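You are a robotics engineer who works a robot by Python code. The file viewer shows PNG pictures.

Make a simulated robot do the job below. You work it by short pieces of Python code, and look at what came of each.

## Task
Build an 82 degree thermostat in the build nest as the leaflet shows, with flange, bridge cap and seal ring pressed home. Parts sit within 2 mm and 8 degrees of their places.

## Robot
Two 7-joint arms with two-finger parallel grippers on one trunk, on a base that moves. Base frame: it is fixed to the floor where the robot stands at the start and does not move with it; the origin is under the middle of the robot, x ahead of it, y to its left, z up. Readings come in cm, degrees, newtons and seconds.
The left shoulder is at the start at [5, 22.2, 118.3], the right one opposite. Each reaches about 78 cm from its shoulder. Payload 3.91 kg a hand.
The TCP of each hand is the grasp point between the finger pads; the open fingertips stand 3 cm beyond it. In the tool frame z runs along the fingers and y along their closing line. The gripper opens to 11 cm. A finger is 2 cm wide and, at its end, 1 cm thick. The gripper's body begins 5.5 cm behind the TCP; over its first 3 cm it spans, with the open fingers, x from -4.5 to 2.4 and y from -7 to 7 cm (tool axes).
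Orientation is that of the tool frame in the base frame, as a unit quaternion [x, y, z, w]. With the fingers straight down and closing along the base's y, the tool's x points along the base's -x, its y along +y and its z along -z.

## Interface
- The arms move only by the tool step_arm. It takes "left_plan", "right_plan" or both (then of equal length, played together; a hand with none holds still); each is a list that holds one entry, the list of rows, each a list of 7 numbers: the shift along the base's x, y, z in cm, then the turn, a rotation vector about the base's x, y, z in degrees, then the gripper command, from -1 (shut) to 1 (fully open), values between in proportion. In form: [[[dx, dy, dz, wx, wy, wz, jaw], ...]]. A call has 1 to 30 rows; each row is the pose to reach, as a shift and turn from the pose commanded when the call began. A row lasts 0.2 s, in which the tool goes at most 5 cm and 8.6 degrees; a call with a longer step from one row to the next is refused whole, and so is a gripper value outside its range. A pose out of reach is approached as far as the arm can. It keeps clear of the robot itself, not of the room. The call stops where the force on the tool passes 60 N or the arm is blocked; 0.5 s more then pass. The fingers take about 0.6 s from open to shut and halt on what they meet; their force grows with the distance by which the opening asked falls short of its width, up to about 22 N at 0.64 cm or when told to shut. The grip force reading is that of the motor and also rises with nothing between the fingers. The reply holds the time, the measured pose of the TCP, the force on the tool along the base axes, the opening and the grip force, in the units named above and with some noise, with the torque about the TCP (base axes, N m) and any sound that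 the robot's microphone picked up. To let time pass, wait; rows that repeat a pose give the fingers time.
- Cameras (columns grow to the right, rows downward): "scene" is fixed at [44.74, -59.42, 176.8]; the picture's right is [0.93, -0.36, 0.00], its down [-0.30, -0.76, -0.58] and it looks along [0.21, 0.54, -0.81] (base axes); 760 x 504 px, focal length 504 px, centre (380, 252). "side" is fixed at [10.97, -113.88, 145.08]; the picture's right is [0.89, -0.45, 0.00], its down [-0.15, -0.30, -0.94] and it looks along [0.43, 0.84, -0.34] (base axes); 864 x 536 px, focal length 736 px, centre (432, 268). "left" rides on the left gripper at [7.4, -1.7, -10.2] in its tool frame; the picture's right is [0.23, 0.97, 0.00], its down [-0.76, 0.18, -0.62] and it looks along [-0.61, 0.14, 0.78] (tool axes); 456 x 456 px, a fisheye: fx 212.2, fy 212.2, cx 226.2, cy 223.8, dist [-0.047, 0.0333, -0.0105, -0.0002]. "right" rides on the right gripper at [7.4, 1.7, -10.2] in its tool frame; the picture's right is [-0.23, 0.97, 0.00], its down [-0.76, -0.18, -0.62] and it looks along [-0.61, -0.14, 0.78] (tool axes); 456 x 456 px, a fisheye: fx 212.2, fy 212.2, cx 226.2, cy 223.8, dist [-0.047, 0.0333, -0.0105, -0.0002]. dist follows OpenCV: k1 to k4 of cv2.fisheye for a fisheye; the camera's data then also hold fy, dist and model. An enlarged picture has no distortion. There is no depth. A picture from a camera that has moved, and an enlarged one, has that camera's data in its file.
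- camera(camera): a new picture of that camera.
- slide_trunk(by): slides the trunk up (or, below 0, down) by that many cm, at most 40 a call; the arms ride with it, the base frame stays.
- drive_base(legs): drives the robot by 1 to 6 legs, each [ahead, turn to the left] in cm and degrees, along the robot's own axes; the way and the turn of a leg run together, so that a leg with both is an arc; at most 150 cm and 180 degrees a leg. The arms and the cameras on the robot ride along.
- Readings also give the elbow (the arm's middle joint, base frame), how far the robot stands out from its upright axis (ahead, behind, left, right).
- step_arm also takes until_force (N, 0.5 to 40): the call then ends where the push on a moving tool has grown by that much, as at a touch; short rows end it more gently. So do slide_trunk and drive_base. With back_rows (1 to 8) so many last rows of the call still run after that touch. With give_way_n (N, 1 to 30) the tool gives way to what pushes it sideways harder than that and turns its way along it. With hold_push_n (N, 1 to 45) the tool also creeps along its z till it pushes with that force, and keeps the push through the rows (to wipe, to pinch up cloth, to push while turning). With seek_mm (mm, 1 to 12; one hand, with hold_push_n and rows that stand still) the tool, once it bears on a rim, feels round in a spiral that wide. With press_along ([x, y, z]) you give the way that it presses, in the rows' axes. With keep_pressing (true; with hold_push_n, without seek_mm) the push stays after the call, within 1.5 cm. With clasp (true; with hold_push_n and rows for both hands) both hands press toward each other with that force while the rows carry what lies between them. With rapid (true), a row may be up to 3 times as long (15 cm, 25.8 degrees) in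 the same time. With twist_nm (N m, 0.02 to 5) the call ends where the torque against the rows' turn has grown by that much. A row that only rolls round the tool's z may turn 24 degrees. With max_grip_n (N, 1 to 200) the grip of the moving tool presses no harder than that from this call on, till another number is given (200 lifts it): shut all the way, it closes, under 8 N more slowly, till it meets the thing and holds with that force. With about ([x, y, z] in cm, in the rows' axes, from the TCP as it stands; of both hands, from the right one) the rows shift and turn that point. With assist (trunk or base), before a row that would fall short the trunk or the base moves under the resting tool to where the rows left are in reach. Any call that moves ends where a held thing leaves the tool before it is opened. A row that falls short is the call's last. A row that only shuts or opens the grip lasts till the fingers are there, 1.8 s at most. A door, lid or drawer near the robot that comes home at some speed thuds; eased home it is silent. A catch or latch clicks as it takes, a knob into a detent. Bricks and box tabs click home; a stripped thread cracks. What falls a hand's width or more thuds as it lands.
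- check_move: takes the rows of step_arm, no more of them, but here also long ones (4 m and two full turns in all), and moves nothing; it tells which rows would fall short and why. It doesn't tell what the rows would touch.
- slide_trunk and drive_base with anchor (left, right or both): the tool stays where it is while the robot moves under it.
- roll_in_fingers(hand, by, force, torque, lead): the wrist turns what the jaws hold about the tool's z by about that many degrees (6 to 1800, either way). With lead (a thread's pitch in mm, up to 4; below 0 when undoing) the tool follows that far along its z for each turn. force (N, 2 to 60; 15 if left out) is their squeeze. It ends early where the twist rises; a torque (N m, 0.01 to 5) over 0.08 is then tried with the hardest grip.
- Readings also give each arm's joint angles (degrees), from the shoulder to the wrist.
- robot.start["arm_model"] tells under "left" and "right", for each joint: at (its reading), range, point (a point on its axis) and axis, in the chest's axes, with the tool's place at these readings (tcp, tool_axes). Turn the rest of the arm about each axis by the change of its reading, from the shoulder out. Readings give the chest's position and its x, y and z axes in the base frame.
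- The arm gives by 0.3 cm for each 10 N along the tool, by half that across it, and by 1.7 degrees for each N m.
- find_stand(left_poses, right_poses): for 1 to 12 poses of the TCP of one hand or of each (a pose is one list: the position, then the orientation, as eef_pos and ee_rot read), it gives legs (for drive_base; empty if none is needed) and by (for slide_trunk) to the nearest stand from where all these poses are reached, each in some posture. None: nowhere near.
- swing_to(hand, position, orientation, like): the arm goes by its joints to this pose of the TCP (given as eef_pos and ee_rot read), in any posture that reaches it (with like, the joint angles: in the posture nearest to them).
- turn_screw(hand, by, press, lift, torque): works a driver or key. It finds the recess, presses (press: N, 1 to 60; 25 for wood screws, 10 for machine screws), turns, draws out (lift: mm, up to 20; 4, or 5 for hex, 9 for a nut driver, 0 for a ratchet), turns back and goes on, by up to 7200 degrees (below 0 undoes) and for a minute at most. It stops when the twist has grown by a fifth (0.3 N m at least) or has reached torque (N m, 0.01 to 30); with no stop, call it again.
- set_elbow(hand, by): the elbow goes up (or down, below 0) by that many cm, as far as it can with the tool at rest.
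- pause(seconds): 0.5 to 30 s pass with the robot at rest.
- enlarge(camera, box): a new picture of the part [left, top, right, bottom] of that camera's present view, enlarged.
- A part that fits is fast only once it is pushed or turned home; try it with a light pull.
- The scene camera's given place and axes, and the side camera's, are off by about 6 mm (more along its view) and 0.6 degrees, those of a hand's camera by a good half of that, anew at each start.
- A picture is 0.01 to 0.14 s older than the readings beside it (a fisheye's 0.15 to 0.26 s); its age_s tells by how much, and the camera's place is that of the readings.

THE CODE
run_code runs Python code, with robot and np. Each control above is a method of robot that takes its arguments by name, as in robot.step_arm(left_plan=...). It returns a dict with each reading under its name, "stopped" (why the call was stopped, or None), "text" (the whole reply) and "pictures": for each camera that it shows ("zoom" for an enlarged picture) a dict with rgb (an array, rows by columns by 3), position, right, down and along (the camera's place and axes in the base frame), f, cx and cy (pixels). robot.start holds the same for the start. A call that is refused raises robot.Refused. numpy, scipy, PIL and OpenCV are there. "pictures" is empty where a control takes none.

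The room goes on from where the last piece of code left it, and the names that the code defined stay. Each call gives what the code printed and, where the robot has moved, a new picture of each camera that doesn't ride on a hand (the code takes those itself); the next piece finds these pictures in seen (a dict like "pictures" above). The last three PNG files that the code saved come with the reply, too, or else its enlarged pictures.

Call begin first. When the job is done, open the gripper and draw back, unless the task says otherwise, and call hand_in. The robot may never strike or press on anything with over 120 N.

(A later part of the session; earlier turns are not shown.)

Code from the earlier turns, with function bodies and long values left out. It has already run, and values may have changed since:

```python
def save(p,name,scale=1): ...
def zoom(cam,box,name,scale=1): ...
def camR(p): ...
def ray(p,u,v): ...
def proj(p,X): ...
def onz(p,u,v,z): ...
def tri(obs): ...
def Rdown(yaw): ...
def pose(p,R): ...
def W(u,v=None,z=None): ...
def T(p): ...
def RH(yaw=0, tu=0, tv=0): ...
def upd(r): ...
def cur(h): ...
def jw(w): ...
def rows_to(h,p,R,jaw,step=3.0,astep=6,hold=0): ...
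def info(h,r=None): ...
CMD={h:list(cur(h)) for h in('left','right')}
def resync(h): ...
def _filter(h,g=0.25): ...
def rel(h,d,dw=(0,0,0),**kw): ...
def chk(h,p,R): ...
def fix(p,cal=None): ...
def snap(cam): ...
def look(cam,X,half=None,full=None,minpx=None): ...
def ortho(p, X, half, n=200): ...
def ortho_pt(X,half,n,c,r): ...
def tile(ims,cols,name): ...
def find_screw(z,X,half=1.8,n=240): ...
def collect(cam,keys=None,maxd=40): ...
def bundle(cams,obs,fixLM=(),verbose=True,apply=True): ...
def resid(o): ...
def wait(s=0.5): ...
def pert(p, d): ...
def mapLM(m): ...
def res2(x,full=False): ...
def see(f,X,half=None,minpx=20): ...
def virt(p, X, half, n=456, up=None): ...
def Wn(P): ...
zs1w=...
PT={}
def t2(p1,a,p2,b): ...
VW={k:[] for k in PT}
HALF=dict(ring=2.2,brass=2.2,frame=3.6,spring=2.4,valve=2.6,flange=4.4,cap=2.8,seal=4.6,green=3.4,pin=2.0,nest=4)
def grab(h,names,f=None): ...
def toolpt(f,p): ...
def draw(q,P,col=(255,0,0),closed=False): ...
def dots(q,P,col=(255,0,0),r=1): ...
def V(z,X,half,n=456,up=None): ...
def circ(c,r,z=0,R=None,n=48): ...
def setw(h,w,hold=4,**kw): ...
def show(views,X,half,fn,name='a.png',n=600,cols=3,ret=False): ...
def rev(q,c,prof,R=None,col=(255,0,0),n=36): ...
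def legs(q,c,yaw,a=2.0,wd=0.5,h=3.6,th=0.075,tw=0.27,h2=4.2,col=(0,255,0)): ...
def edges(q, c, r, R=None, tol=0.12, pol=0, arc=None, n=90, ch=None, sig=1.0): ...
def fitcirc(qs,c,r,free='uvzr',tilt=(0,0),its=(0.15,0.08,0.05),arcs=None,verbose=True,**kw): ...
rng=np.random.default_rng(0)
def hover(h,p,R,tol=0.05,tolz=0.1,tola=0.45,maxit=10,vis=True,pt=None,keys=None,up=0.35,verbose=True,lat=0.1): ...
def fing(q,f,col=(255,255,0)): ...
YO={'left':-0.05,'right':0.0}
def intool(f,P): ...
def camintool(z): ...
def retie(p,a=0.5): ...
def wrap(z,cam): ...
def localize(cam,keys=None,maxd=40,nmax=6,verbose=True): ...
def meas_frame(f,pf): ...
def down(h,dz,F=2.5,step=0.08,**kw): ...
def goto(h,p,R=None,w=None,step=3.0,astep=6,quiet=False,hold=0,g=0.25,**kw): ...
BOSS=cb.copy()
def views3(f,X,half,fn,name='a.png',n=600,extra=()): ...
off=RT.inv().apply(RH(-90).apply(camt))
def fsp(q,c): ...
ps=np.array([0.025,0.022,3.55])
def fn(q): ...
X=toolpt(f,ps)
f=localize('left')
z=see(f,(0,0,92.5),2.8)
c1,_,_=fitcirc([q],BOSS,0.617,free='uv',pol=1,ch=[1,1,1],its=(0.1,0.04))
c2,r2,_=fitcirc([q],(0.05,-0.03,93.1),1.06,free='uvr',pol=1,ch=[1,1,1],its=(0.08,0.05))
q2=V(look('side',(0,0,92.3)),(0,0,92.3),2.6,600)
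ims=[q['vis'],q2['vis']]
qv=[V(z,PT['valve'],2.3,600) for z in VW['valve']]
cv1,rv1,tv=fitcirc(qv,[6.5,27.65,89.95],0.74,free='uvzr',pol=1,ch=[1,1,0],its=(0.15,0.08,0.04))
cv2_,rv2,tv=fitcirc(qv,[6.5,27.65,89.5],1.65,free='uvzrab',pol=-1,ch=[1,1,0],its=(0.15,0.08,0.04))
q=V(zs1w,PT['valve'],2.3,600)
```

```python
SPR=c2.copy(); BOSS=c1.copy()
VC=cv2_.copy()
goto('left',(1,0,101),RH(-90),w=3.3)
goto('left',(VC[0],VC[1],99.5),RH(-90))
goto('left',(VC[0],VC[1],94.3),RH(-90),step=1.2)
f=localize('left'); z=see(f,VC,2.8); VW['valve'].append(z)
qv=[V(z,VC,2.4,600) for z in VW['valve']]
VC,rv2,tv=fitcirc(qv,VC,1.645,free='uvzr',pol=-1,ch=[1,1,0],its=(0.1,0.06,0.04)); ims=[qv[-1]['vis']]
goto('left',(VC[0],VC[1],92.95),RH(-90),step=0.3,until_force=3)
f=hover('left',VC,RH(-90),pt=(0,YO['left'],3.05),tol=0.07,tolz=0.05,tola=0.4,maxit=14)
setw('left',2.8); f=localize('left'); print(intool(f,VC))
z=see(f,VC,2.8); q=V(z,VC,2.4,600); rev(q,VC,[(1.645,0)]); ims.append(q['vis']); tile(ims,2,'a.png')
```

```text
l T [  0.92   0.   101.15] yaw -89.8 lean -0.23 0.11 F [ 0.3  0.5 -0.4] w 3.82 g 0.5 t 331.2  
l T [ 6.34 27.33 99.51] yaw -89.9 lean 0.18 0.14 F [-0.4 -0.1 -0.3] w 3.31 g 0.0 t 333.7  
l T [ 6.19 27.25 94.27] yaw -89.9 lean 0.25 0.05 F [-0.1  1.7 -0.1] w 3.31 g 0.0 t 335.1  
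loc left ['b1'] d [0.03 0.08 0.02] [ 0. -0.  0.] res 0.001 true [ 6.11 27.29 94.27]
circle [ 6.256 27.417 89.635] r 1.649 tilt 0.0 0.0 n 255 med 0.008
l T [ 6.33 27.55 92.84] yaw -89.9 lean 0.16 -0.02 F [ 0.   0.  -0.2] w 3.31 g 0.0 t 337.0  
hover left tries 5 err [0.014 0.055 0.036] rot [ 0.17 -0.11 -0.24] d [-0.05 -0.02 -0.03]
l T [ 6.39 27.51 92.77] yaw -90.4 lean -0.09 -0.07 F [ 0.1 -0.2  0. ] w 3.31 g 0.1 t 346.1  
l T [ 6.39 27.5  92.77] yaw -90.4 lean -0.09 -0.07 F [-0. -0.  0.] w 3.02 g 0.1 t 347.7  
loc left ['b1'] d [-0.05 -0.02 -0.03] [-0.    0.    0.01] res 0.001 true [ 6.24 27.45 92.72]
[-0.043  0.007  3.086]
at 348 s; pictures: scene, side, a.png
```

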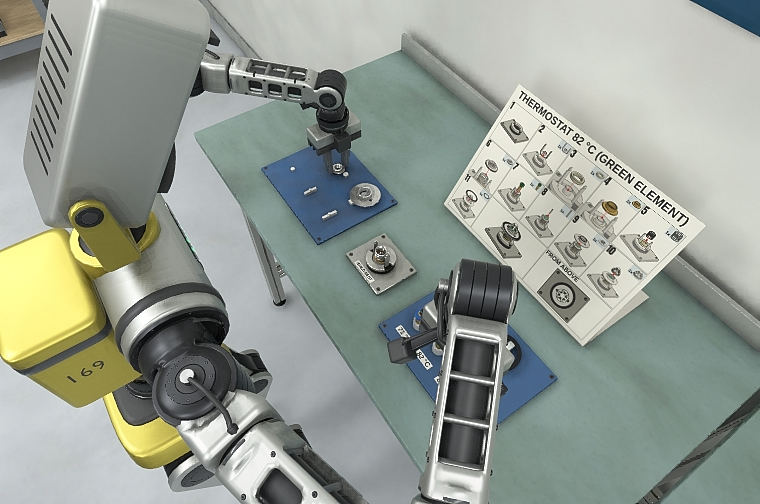

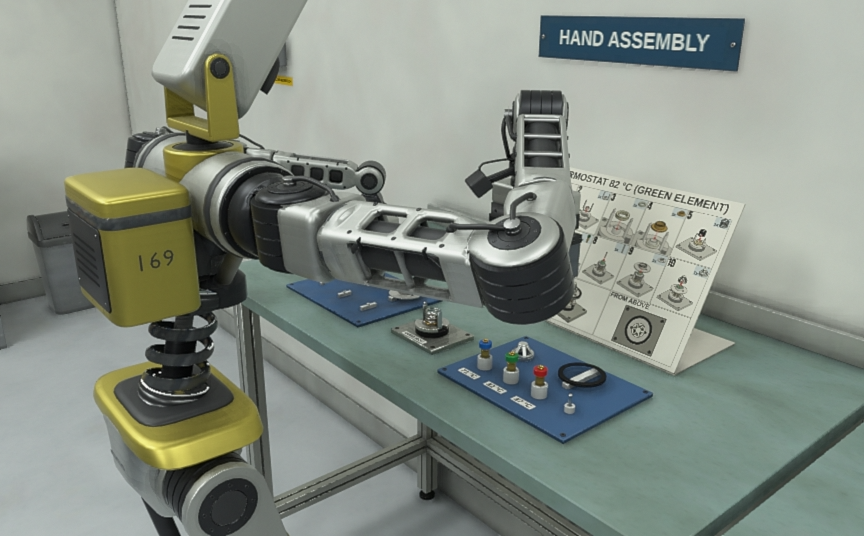

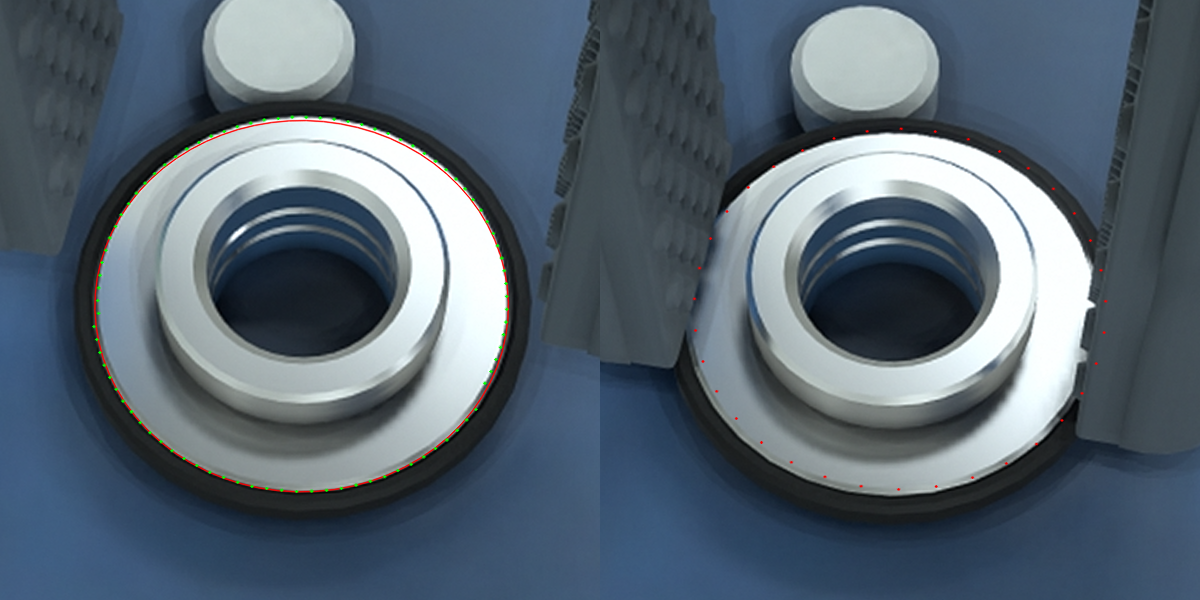

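```python
setw('left',0,hold=6,max_grip_n=10)
f=localize('left'); z=see(f,VC,2.8); q=V(z,VC,2.4,600)
def fitvalve(q,X): return fitcirc([q],X,1.655,free='uv',pol=-1,ch=[1,1,0],its=(0.12,0.06,0.04),arcs=[[(50,125),(220,320)]])[0]
c1=fitvalve(q,[VC[0],VC[1],89.61]); pv=intool(f,c1); print(pv); ims=[q['vis']]
rel('left',(0,0,1.5),step=0.4); goto('left',(6,27.4,100.5),RH(-90),step=1.5)
goto('left',(0,6,100.5),RH(-39),step=2.5)
goto('right',(-16,-22,118),RH(0))
f=localize('left'); X=toolpt(f,pv); z=see(f,X,2.8); q=V(z,X,2.4,600); c1=fitvalve(q,X); pv=intool(f,c1); print(pv); ims.append(q['vis']); X=c1
def fva(q,X): rev(q,X,[(1.655,0),(1.81,-0.15),(1.0,-0.73)])
q=V(look('side',X),X,2.4,600); fva(q,X); ims.append(q['vis'])
tile(ims,3,'a.png')
```

```text
l T [ 6.39 27.5  92.77] yaw -90.4 lean -0.09 -0.07 F [ 0.1 -0.1 -0.1] w 2.22 g 8.9 t 350.0  
loc left ['b1'] d [-0.05 -0.02 -0.03] [-0.    0.    0.01] res 0.001 true [ 6.24 27.45 92.72]
circle [ 6.258 27.459 89.61 ] r 1.655 tilt 0.0 0.0 n 41 med 0.004
[-0.002  0.007  3.111]
l T [ 6.36 27.35 94.27] yaw -90.4 lean -0.09 -0.07 F [ 0.9 -0.4 -0.5] w 2.22 g 8.8 t 351.7  
l T [  6.12  27.26 100.53] yaw -90.4 lean -0.09 -0.07 F [-0.3  0.5 -0.4] w 2.22 g 9.0 t 353.2  
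l T [ -0.02   6.14 100.41] yaw -39.1 lean 0.00 0.00 F [ 0.6 -0.   0.7] w 2.22 g 8.5 t 355.6  
r T [-15.84 -22.26 118.11] yaw 0.1 lean 0.00 0.00 F [ 0.1 -0.2  0. ] w 10.99 g 0.1 t 357.1  
loc left ['d1', 'an', 'dn', 'cn', 'c1', 'a2'] d [-0.08 -0.03  0.02] [-0.02  0.    0.  ] res 0.009 true [ -0.18   6.05 100.5 ]
circle [-0.185  6.057 97.386] r 1.655 tilt 0.0 0.0 n 40 med 0.007
[-0.     0.005  3.111]
at 358 s; pictures: scene, side, a.png
```

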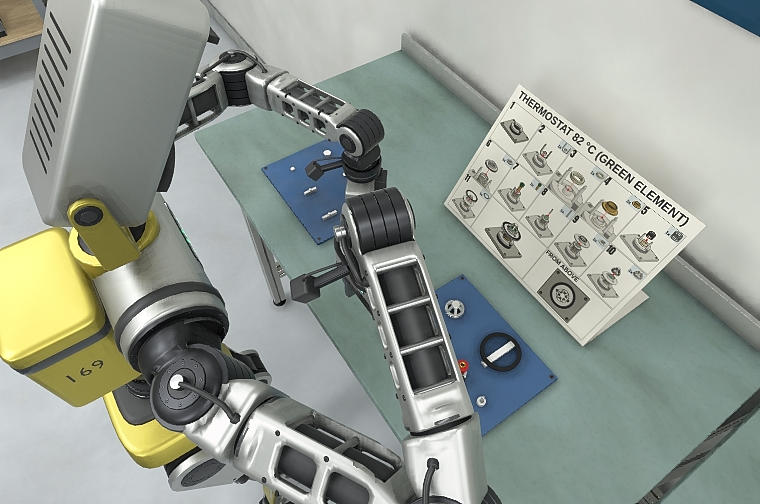

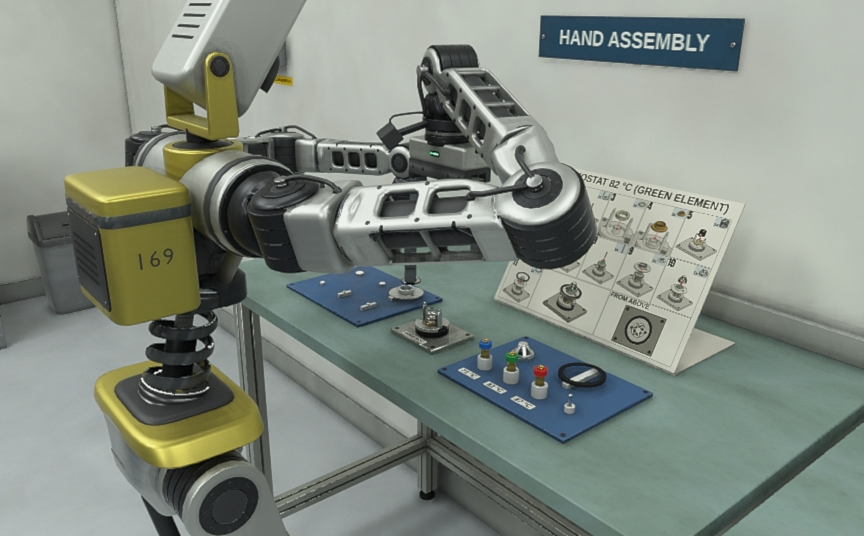

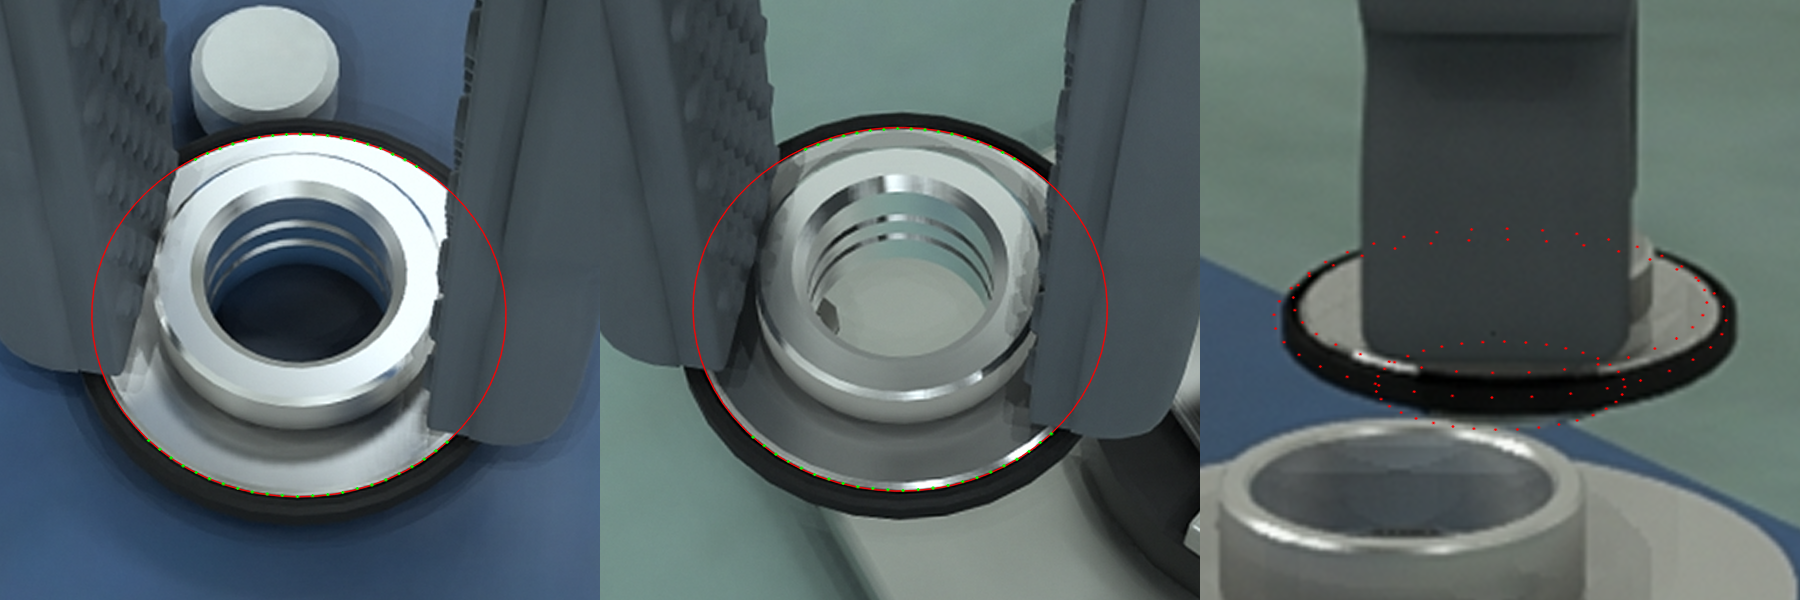

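```python
zs=look('side',X)
qa=V(z,X,2.4,600); qb=V(zs,X,2.4,600)
c1,r1,t1=fitcirc([qa,qb],X,1.655,free='uvzrab',pol=-1,ch=[1,1,0],its=(0.12,0.08,0.05),arcs=[[(50,125),(220,320)],[(160,215),(315,25)]]); print(intool(f,c1))
tile([qa['vis'],qb['vis']],2,'a.png')
goto('left',(0,6,96.5),RH(-39),step=1)
f=localize('left'); X=toolpt(f,pv); z=see(f,X,2.8);zs=look('side',X)
qa=V(z,X,2.4,600); qb=V(zs,X,2.4,600); fva(qb,X)
c1,r1,t1=fitcirc([qa,qb],X,1.655,free='uvzrab',pol=-1,ch=[1,1,0],its=(0.12,0.08,0.05),arcs=[[(50,125),(220,320)],[(160,215),(315,25)]]); print(intool(f,c1))
tile([qa['vis'],qb['vis']],2,'b.png')
```

```text
circle [-0.141  6.027 97.293] r 1.669 tilt -0.4 1.1 n 91 med 0.004
[-0.053  0.009  3.204]
l T [-0.18  6.12 96.42] yaw -39.2 lean 0.26 0.00 F [ 0.4  0.2 -0.5] w 2.22 g 9.0 t 358.7  
loc left ['d1', 'an', 'dn', 'cn', 'c1', 'a2'] d [ 0.   -0.1  -0.01] [-0.   -0.01 -0.03] res 0.007 true [-0.21  5.95 96.52]
circle [-0.175  5.933 93.326] r 1.669 tilt -0.1 0.9 n 91 med 0.005
[-0.051  0.016  3.197]
at 359 s; pictures: scene, side, a.png, b.png
```

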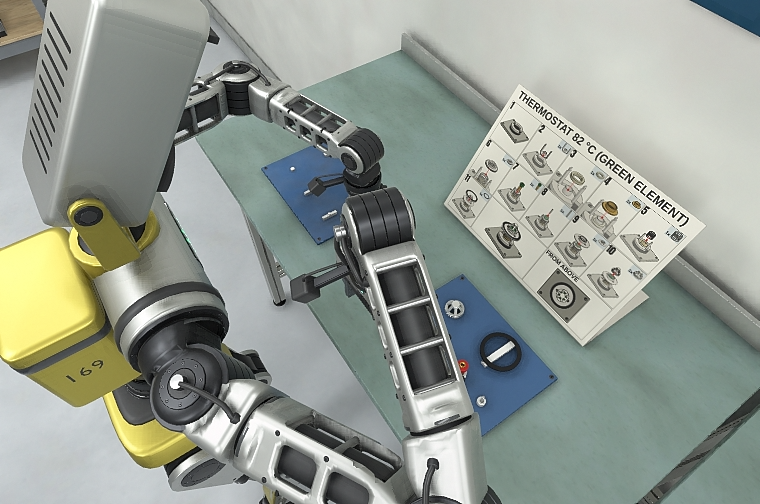

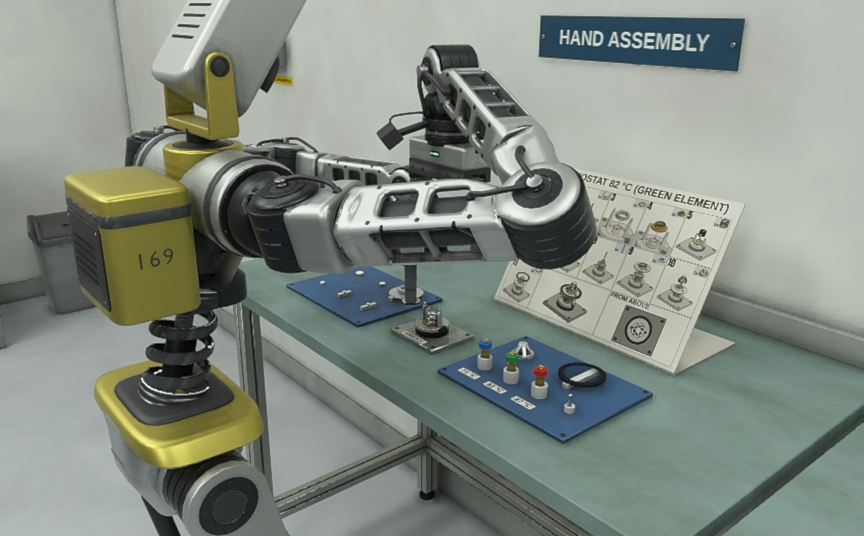

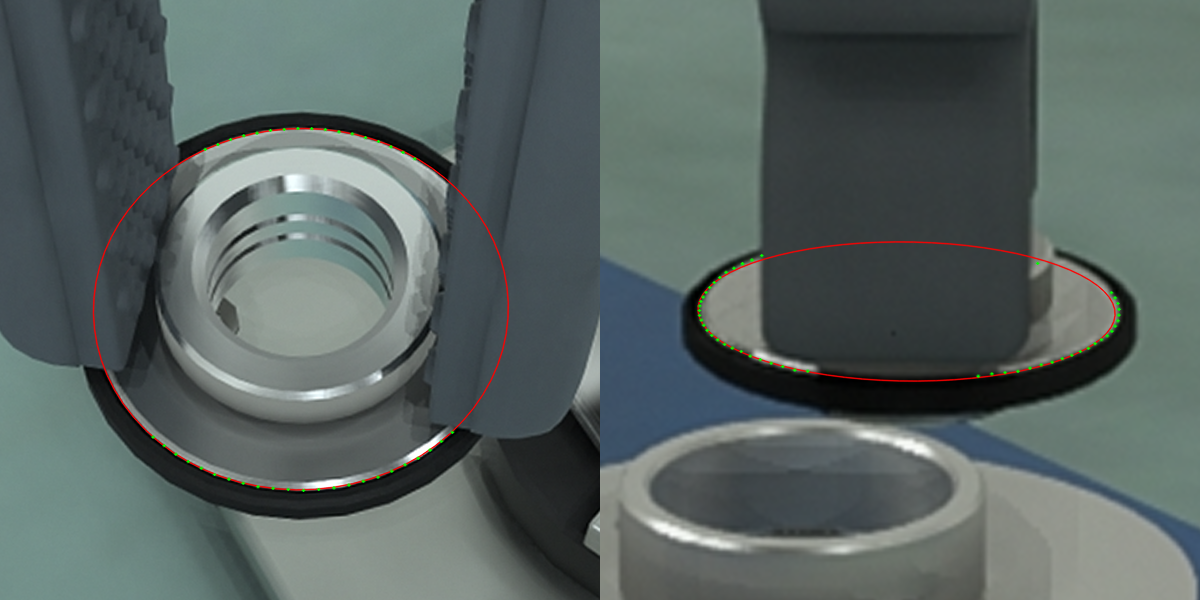

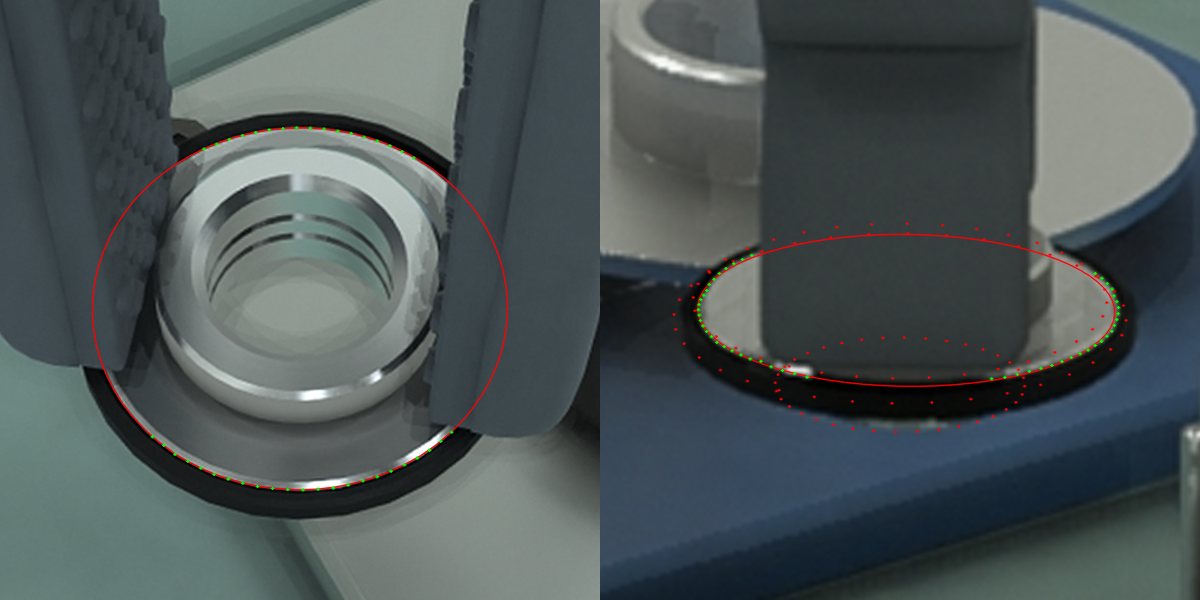

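```python
pv=np.array([-0.053,0.012,3.2])
goto('left',(0,6,100),RH(-39),step=1.5)
goto('left',(SPR[0],SPR[1],99.5),RH(-90))
f=hover('left',(SPR[0],SPR[1],94.75),RH(-90),pt=pv,tol=0.06,tolz=0.12,tola=0.6,maxit=8)
def hover2(h,p,R,pt,tol=0.035,tolz=0.08,maxit=16,up=0.25,lat=0.03,keys=None,F=3):
    """like hover, but goes on from the present commanded offset; force-guarded"""
    p=np.array(p,float); f=localize(h,nmax=4,verbose=False,keys=keys)
    cmd=T(CMD[h][0])+(p-toolpt(f,pt))*np.array([0.7,0.7,1]); Rc=CMD[h][1]
    for it in range(maxit):
        if it>0 and up>0: goto(h,cmd+np.r_[rng.normal(0,lat,2),up*(0.7+0.6*rng.random())],Rc,quiet=True,g=0)
        r=goto(h,cmd,Rc,quiet=True,g=0,step=0.12,until_force=F)
        if r['stopped']: print('touch!'); wait(); info(h); return localize(h,nmax=4,keys=keys)
        f=localize(h,nmax=4,verbose=False,keys=keys); e=toolpt(f,pt)-p
        if np.hypot(e[0],e[1])<tol and abs(e[2])<tolz: break
        cmd-=0.3*e
    print('hover2 tries',it+1,'err',e.round(3),'n',f['n']); info(h); return f
f=hover2('left',(SPR[0],SPR[1],94.15),RH(-90),pv)
X=toolpt(f,pv)
def fn(q): rev(q,X,[(1.669,0),(1.0,-0.65)]); rev(q,(SPR[0],SPR[1],93.14),[(1.29,0)],col=(0,255,0))
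views3(f,X-[0,0,0.5],2.8,fn)
```

```text
l T [ -0.09   5.97 100.05] yaw -39.2 lean 0.26 0.00 F [-0.4 -0.9 -0.5] w 2.22 g 9.1 t 360.3  
l T [ 0.2  -0.13 99.51] yaw -90.2 lean -0.14 0.18 F [-0.3  0.1 -0.1] w 2.22 g 8.9 t 362.5  
hover left tries 2 err [-0.007 -0.011  0.067] rot [ 0.1   0.22 -0.02] d [ 0.   -0.04  0.01]
l T [ 0.2   0.09 97.98] yaw -90.1 lean 0.16 -0.02 F [-0.2  0.  -0.2] w 2.22 g 8.3 t 365.8  
hover2 tries 1 err [-0.017  0.005 -0.029] n 3
l T [ 0.13  0.1  97.35] yaw -90.1 lean 0.16 -0.02 F [-0.2  0.1 -0.4] w 2.22 g 8.6 t 368.4
at 368 s; pictures: scene, side, a.png
```

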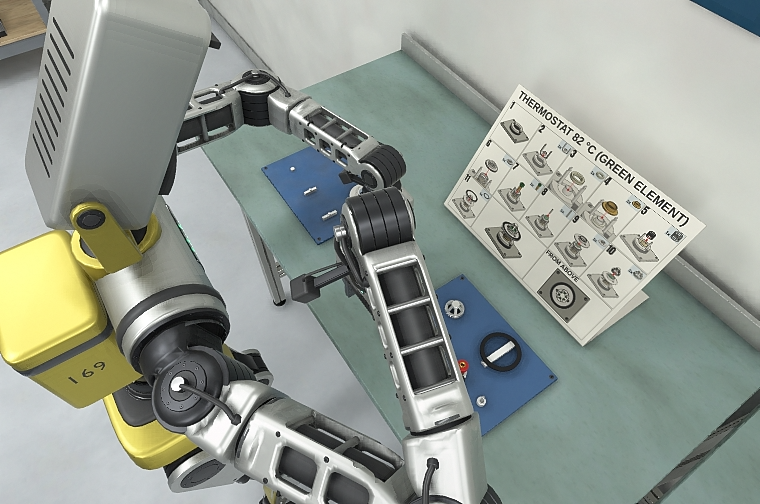

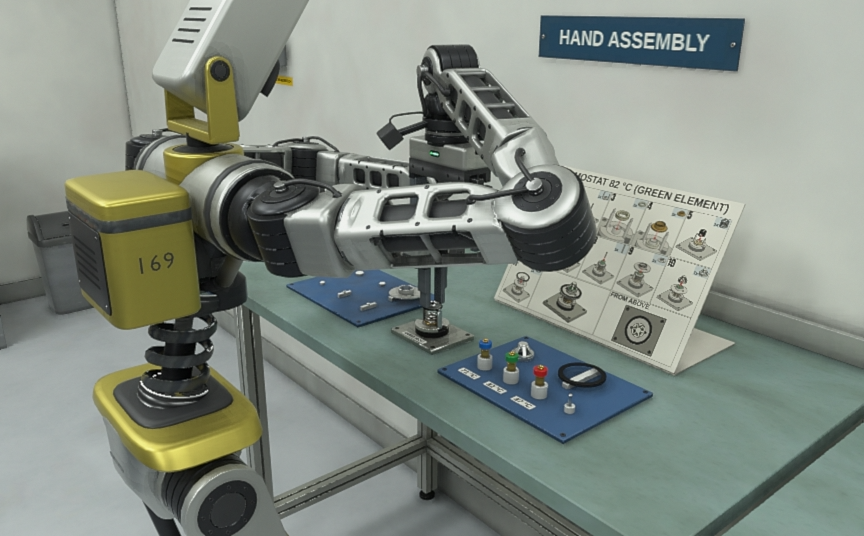

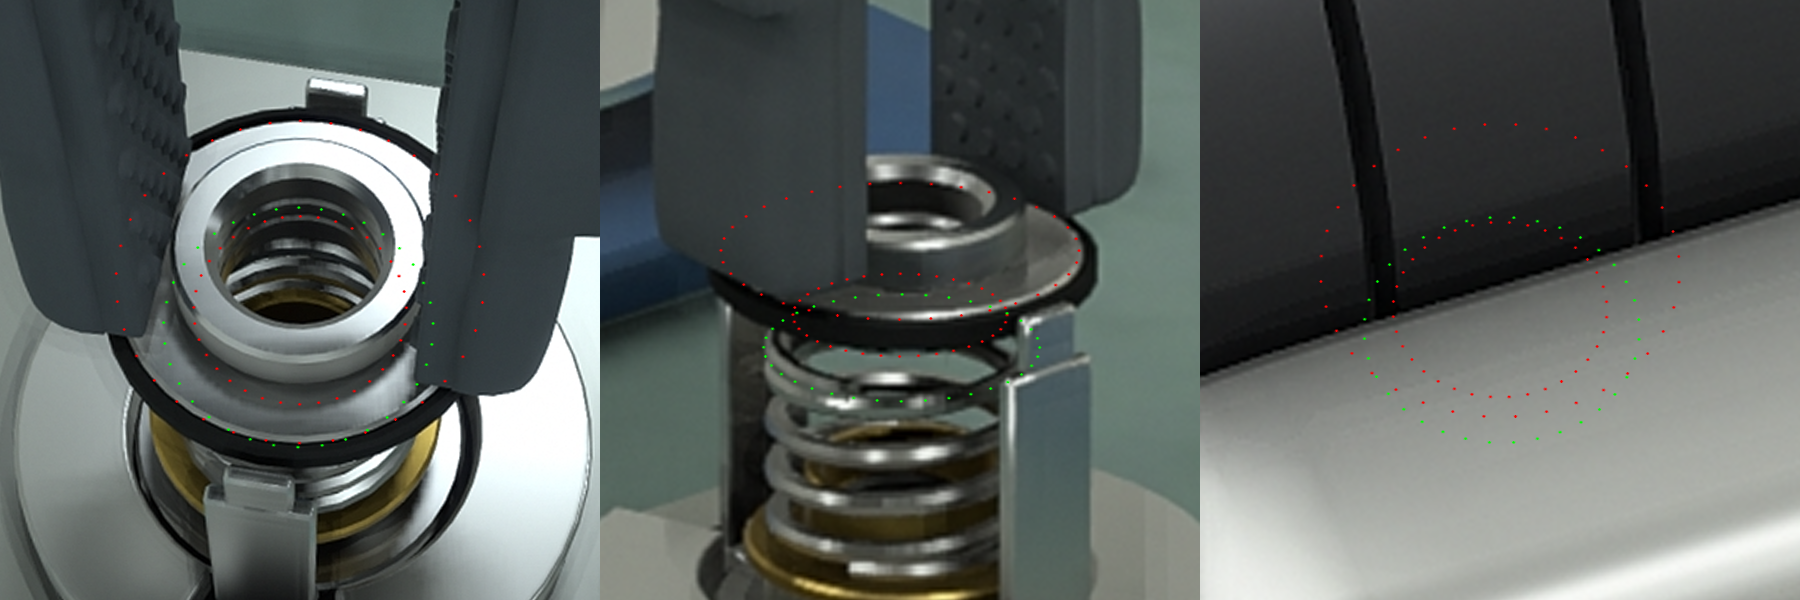

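```python
r=down('left',0.85,F=2.2,step=0.06)
f=localize('left'); X=toolpt(f,pv); print(X)
def views2(f,X,half,fn,name='a.png',n=700):
    ims=[]
    for z in [see(f,X,half+0.4),look('side',X)]:
        q=V(z,X,half,n); fn(q); ims.append(q['vis'])
    tile(ims,2,name)
views2(f,X-[0,0,0.5],2.8,fn)
```

```text
down: stopped  
l T [ 0.04  0.28 96.72] yaw -90.1 lean 0.16 -0.02 F [-0.1 -0.1  0.4] w 2.22 g 8.0 t 372.1  
loc left ['an', 'bn', 'dn'] d [ 0.07 -0.08  0.04] [-0.    0.    0.09] res 0.005 true [-0.03  0.08 96.73]
[-0.022  0.031 93.531]
at 373 s; pictures: scene, side, a.png
```

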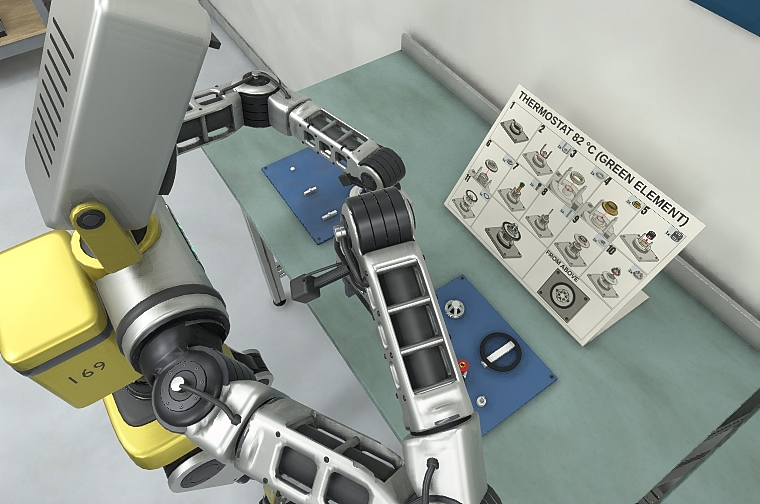

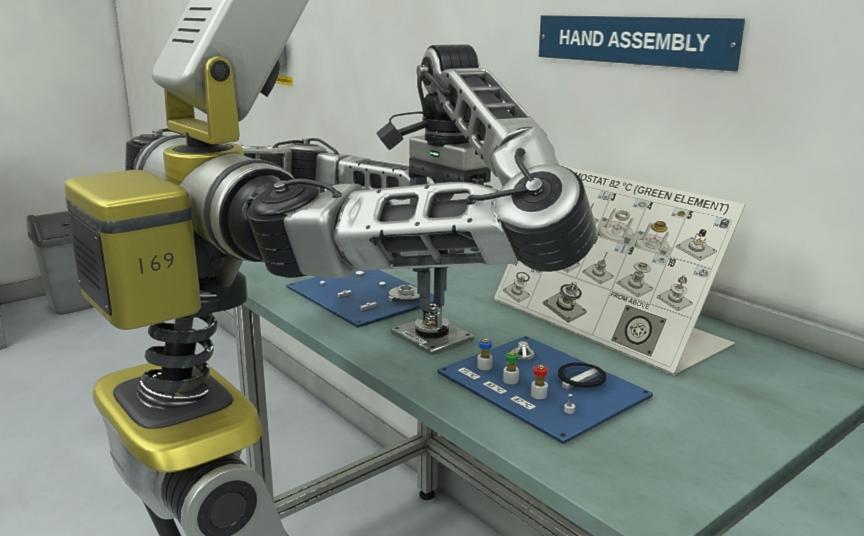

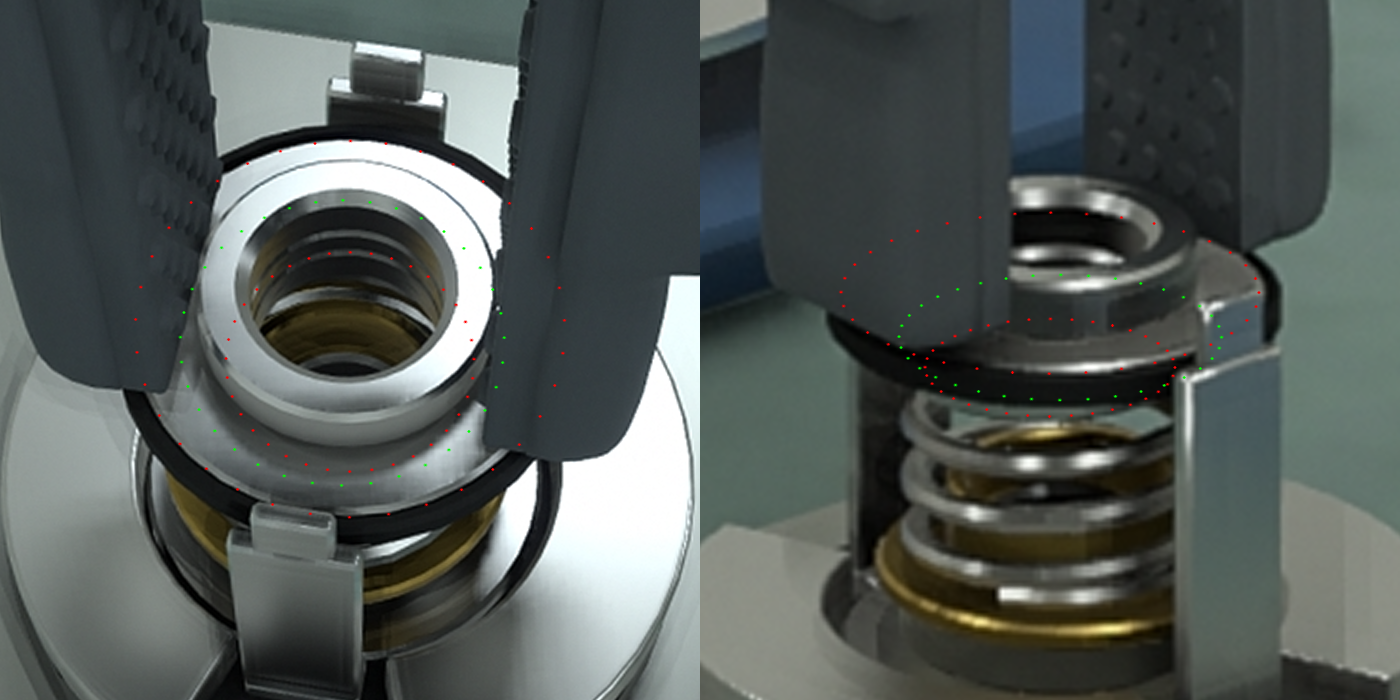

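```python
setw('left',3.2,hold=5)
rel('left',(0,0,3),step=0.7)
f=localize('left'); za=see(f,(0,0,93.5),2.8)
goto('right',(-10,-32,113),RH(0))
goto('left',(-off[0],-off[1],100),RH(-90))
f=localize('left'); z=see(f,(0,0,93.5),2.8); q=V(z,(0,0,93.5),2.5,600,up=[1,0,0]); qa=V(za,(0,0,93.5),2.5,600); qs_=V(look('side',(0,0,93)),(0,0,93),2.6,600)
VAL,r1,t1=fitcirc([q,qa,qs_],(0,0,93.53),1.669,free='uvzab',pol=-1,ch=[1,1,0],its=(0.1,0.06,0.04),arcs=[None,[(300,240)],[(160,290)]])
c1,_,_=fitcirc([q],BOSS,0.617,free='uv',pol=1,ch=[1,1,1],its=(0.06,0.04))
c2,r2,_=fitcirc([q],(VAL[0],VAL[1],93.9),0.73,free='uvr',pol=1,ch=[1,1,1],its=(0.06,0.04))
legs(q,[c1[0],c1[1],90.26],0,a=2.06,h=3.4,h2=3.9)
tile([q['vis'],qa['vis'],qs_['vis']],3,'a.png')
goto('left',(0,4,102),RH(-90)); goto('left',(-4,24,104),RH(-60))
```

```text
l T [ 0.04  0.28 96.72] yaw -90.1 lean 0.16 -0.02 F [-0.2  0.   0. ] w 3.24 g 0.0 t 374.0  
l T [ 0.17  0.17 99.58] yaw -90.1 lean 0.16 -0.02 F [-0.3  0.1  0. ] w 3.24 g 0.1 t 375.4  
loc left ['an', 'bn', 'dn', 'a2'] d [-0.01 -0.02  0.08] [-0.01  0.   -0.02] res 0.006 true [ 0.09  0.11 99.73]
r T [ -9.95 -32.18 113.17] yaw 0.3 lean 0.09 -0.24 F [ 0.3 -0.5  0.4] w 10.99 g 0.0 t 377.4  
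l T [ 1.42 -7.44 99.74] yaw -90.0 lean 0.00 0.00 F [0.3 0.  0.1] w 3.24 g 0.0 t 378.4  
loc left ['bn', 'dn', 'cn', 'a2', 'b2'] d [0.03 0.01 0.05] [-0.   -0.01 -0.05] res 0.006 true [ 1.39 -7.45 99.86]
circle [ 0.     0.014 93.486] r 1.669 tilt 0.5 1.0 n 159 med 0.007
circle [ 0.04  -0.032 91.489] r 0.617 tilt 0.0 0.0 n 90 med 0.000
circle [ 0.004  0.02  93.9  ] r 0.749 tilt 0.0 0.0 n 83 med 0.001
l T [  0.     4.12 102.01] yaw -90.1 lean -0.07 0.09 F [0.3 1.7 0. ] w 3.24 g 0.1 t 380.1  
l T [ -4.07  23.8  104.01] yaw -59.7 lean -0.05 0.32 F [0.2 0.5 0.4] w 3.24 g 0.1 t 381.9
at 382 s; pictures: scene, side, a.png
```

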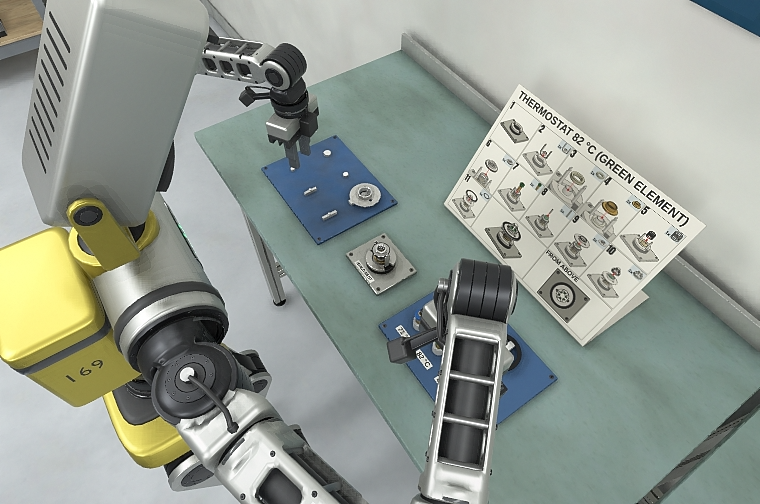

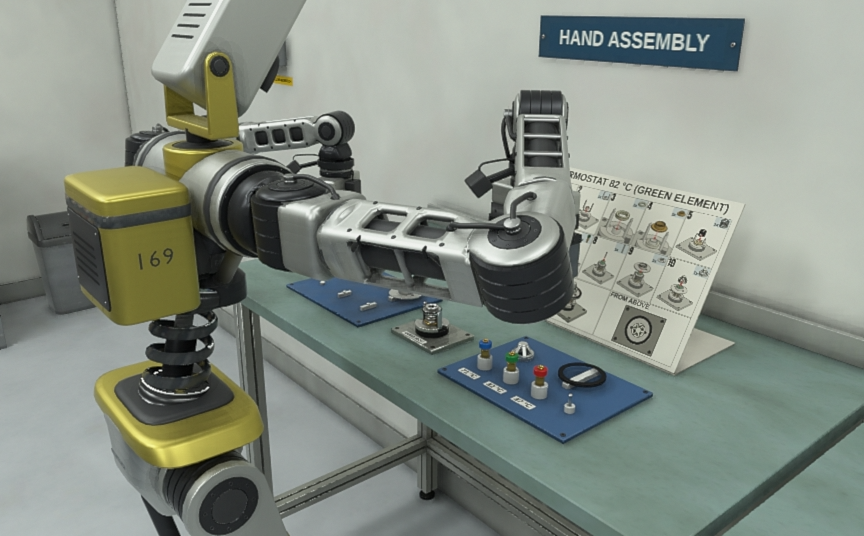

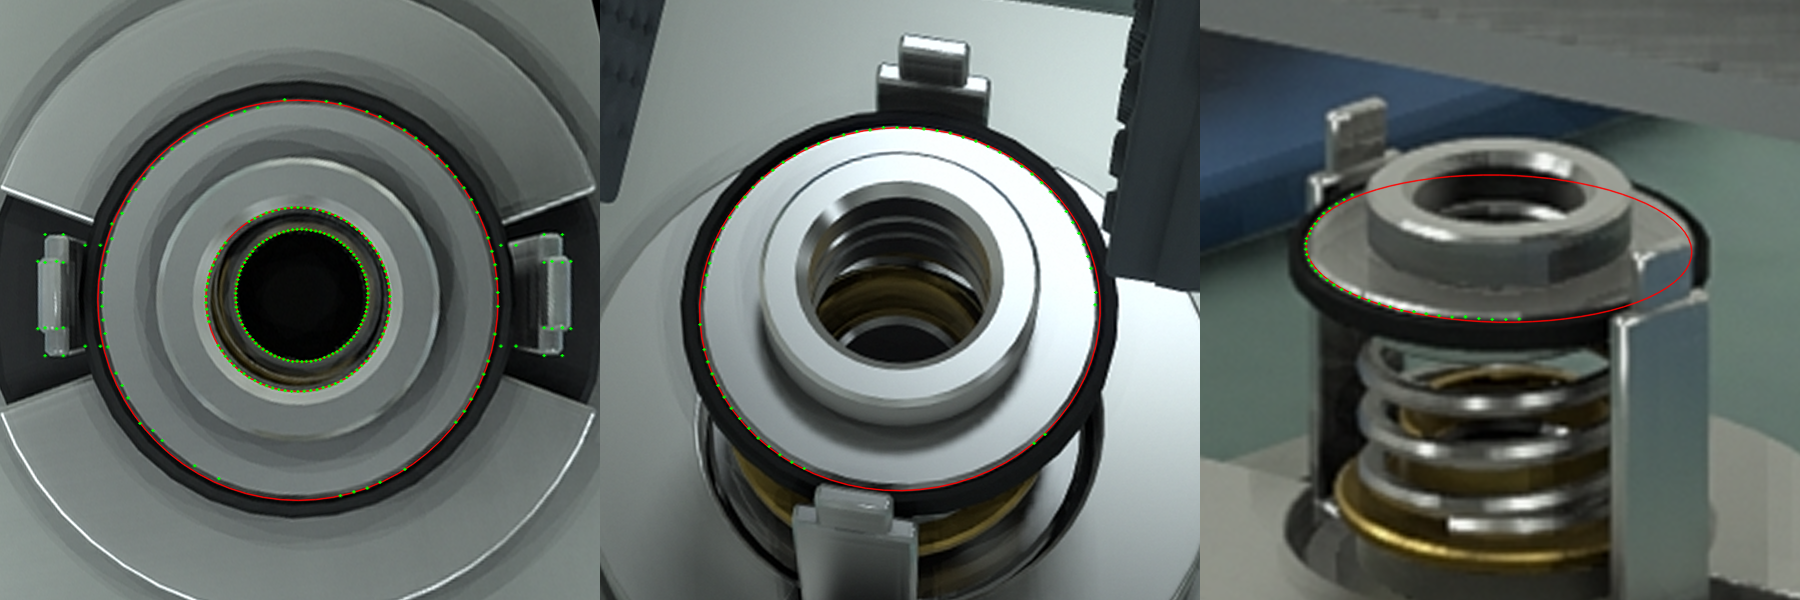

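```python
VB=c2.copy(); BOSS=c1.copy()
PT['green']=np.array([-2,-22,92.2]); PT['pin']=np.array([-2,-34,90.6]); HALF['green']=3.0; HALF['pin']=1.8
goto('right',(-2,-24,106),RH(0))
goto('right',(-1,-22,100),RH(0)); grab('right',['green','cap'])
goto('right',(5,-31,100),RH(0)); grab('right',['green','pin','seal'])
goto('right',(-1,-30,100),RH(50)); grab('right',['green','pin','seal'])
goto('right',(3,-24,100),RH(-50)); grab('right',['green','cap','seal'])
tile([virt(z,PT[n],HALF[n],450)['rgb'] for n in['green','pin','cap','seal'] for z in VW[n]],4,'a.png')
```

```text
r T [ -1.92 -24.16 106.04] yaw 0.1 lean 0.10 -0.13 F [-0.2 -0.7 -0.2] w 10.99 g 0.1 t 383.3  
r T [ -0.98 -22.16  99.91] yaw 0.1 lean 0.10 -0.13 F [-0.5 -0.3  0.1] w 10.99 g 0.1 t 384.3  
loc right ['a2', 'dn', 'd2', 'cn', 'b2'] d [-0.01 -0.1   0.04] [ 0.02 -0.   -0.05] res 0.008 true [ -1.15 -22.27  99.95]
r T [  5.22 -31.39 100.06] yaw 0.2 lean 0.09 -0.24 F [0.2 0.9 0.2] w 10.99 g 0.0 t 385.9  
loc right ['c2', 'b2'] d [0.01 0.06 0.05] [ 0.   -0.    0.02] res 0.001 true [  5.12 -31.23 100.1 ]
far from cmd [ -1. -30. 100.]
r T [  0.95 -30.26 100.02] yaw 31.1 lean -0.02 0.11 F [-0.6  0.6 -0.5] w 10.99 g 0.0 t 388.4 STOP short ['right hand out of reach, approached as far as the arm can: row 7 (row 7: joint 7 at its end (1 is at the shoulder); short by 0.7 cm and 8.0 degrees)']
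loc right ['d2', 'a2', 'dn'] d [ 0.09 -0.06  0.14] [ 0.01 -0.    0.02] res 0.007 true [  1.   -30.28 100.12]
r T [  3.18 -24.05 100.01] yaw -50.4 lean 0.22 0.14 F [-0.3  0.3 -0.8] w 10.99 g 0.1 t 392.0  
loc right ['b2', 'd2'] d [ 0.01 -0.    0.03] [-0. -0. -0.] res 0.000 true [  3.09 -24.04 100.09]
at 392 s; pictures: scene, side, a.png
```

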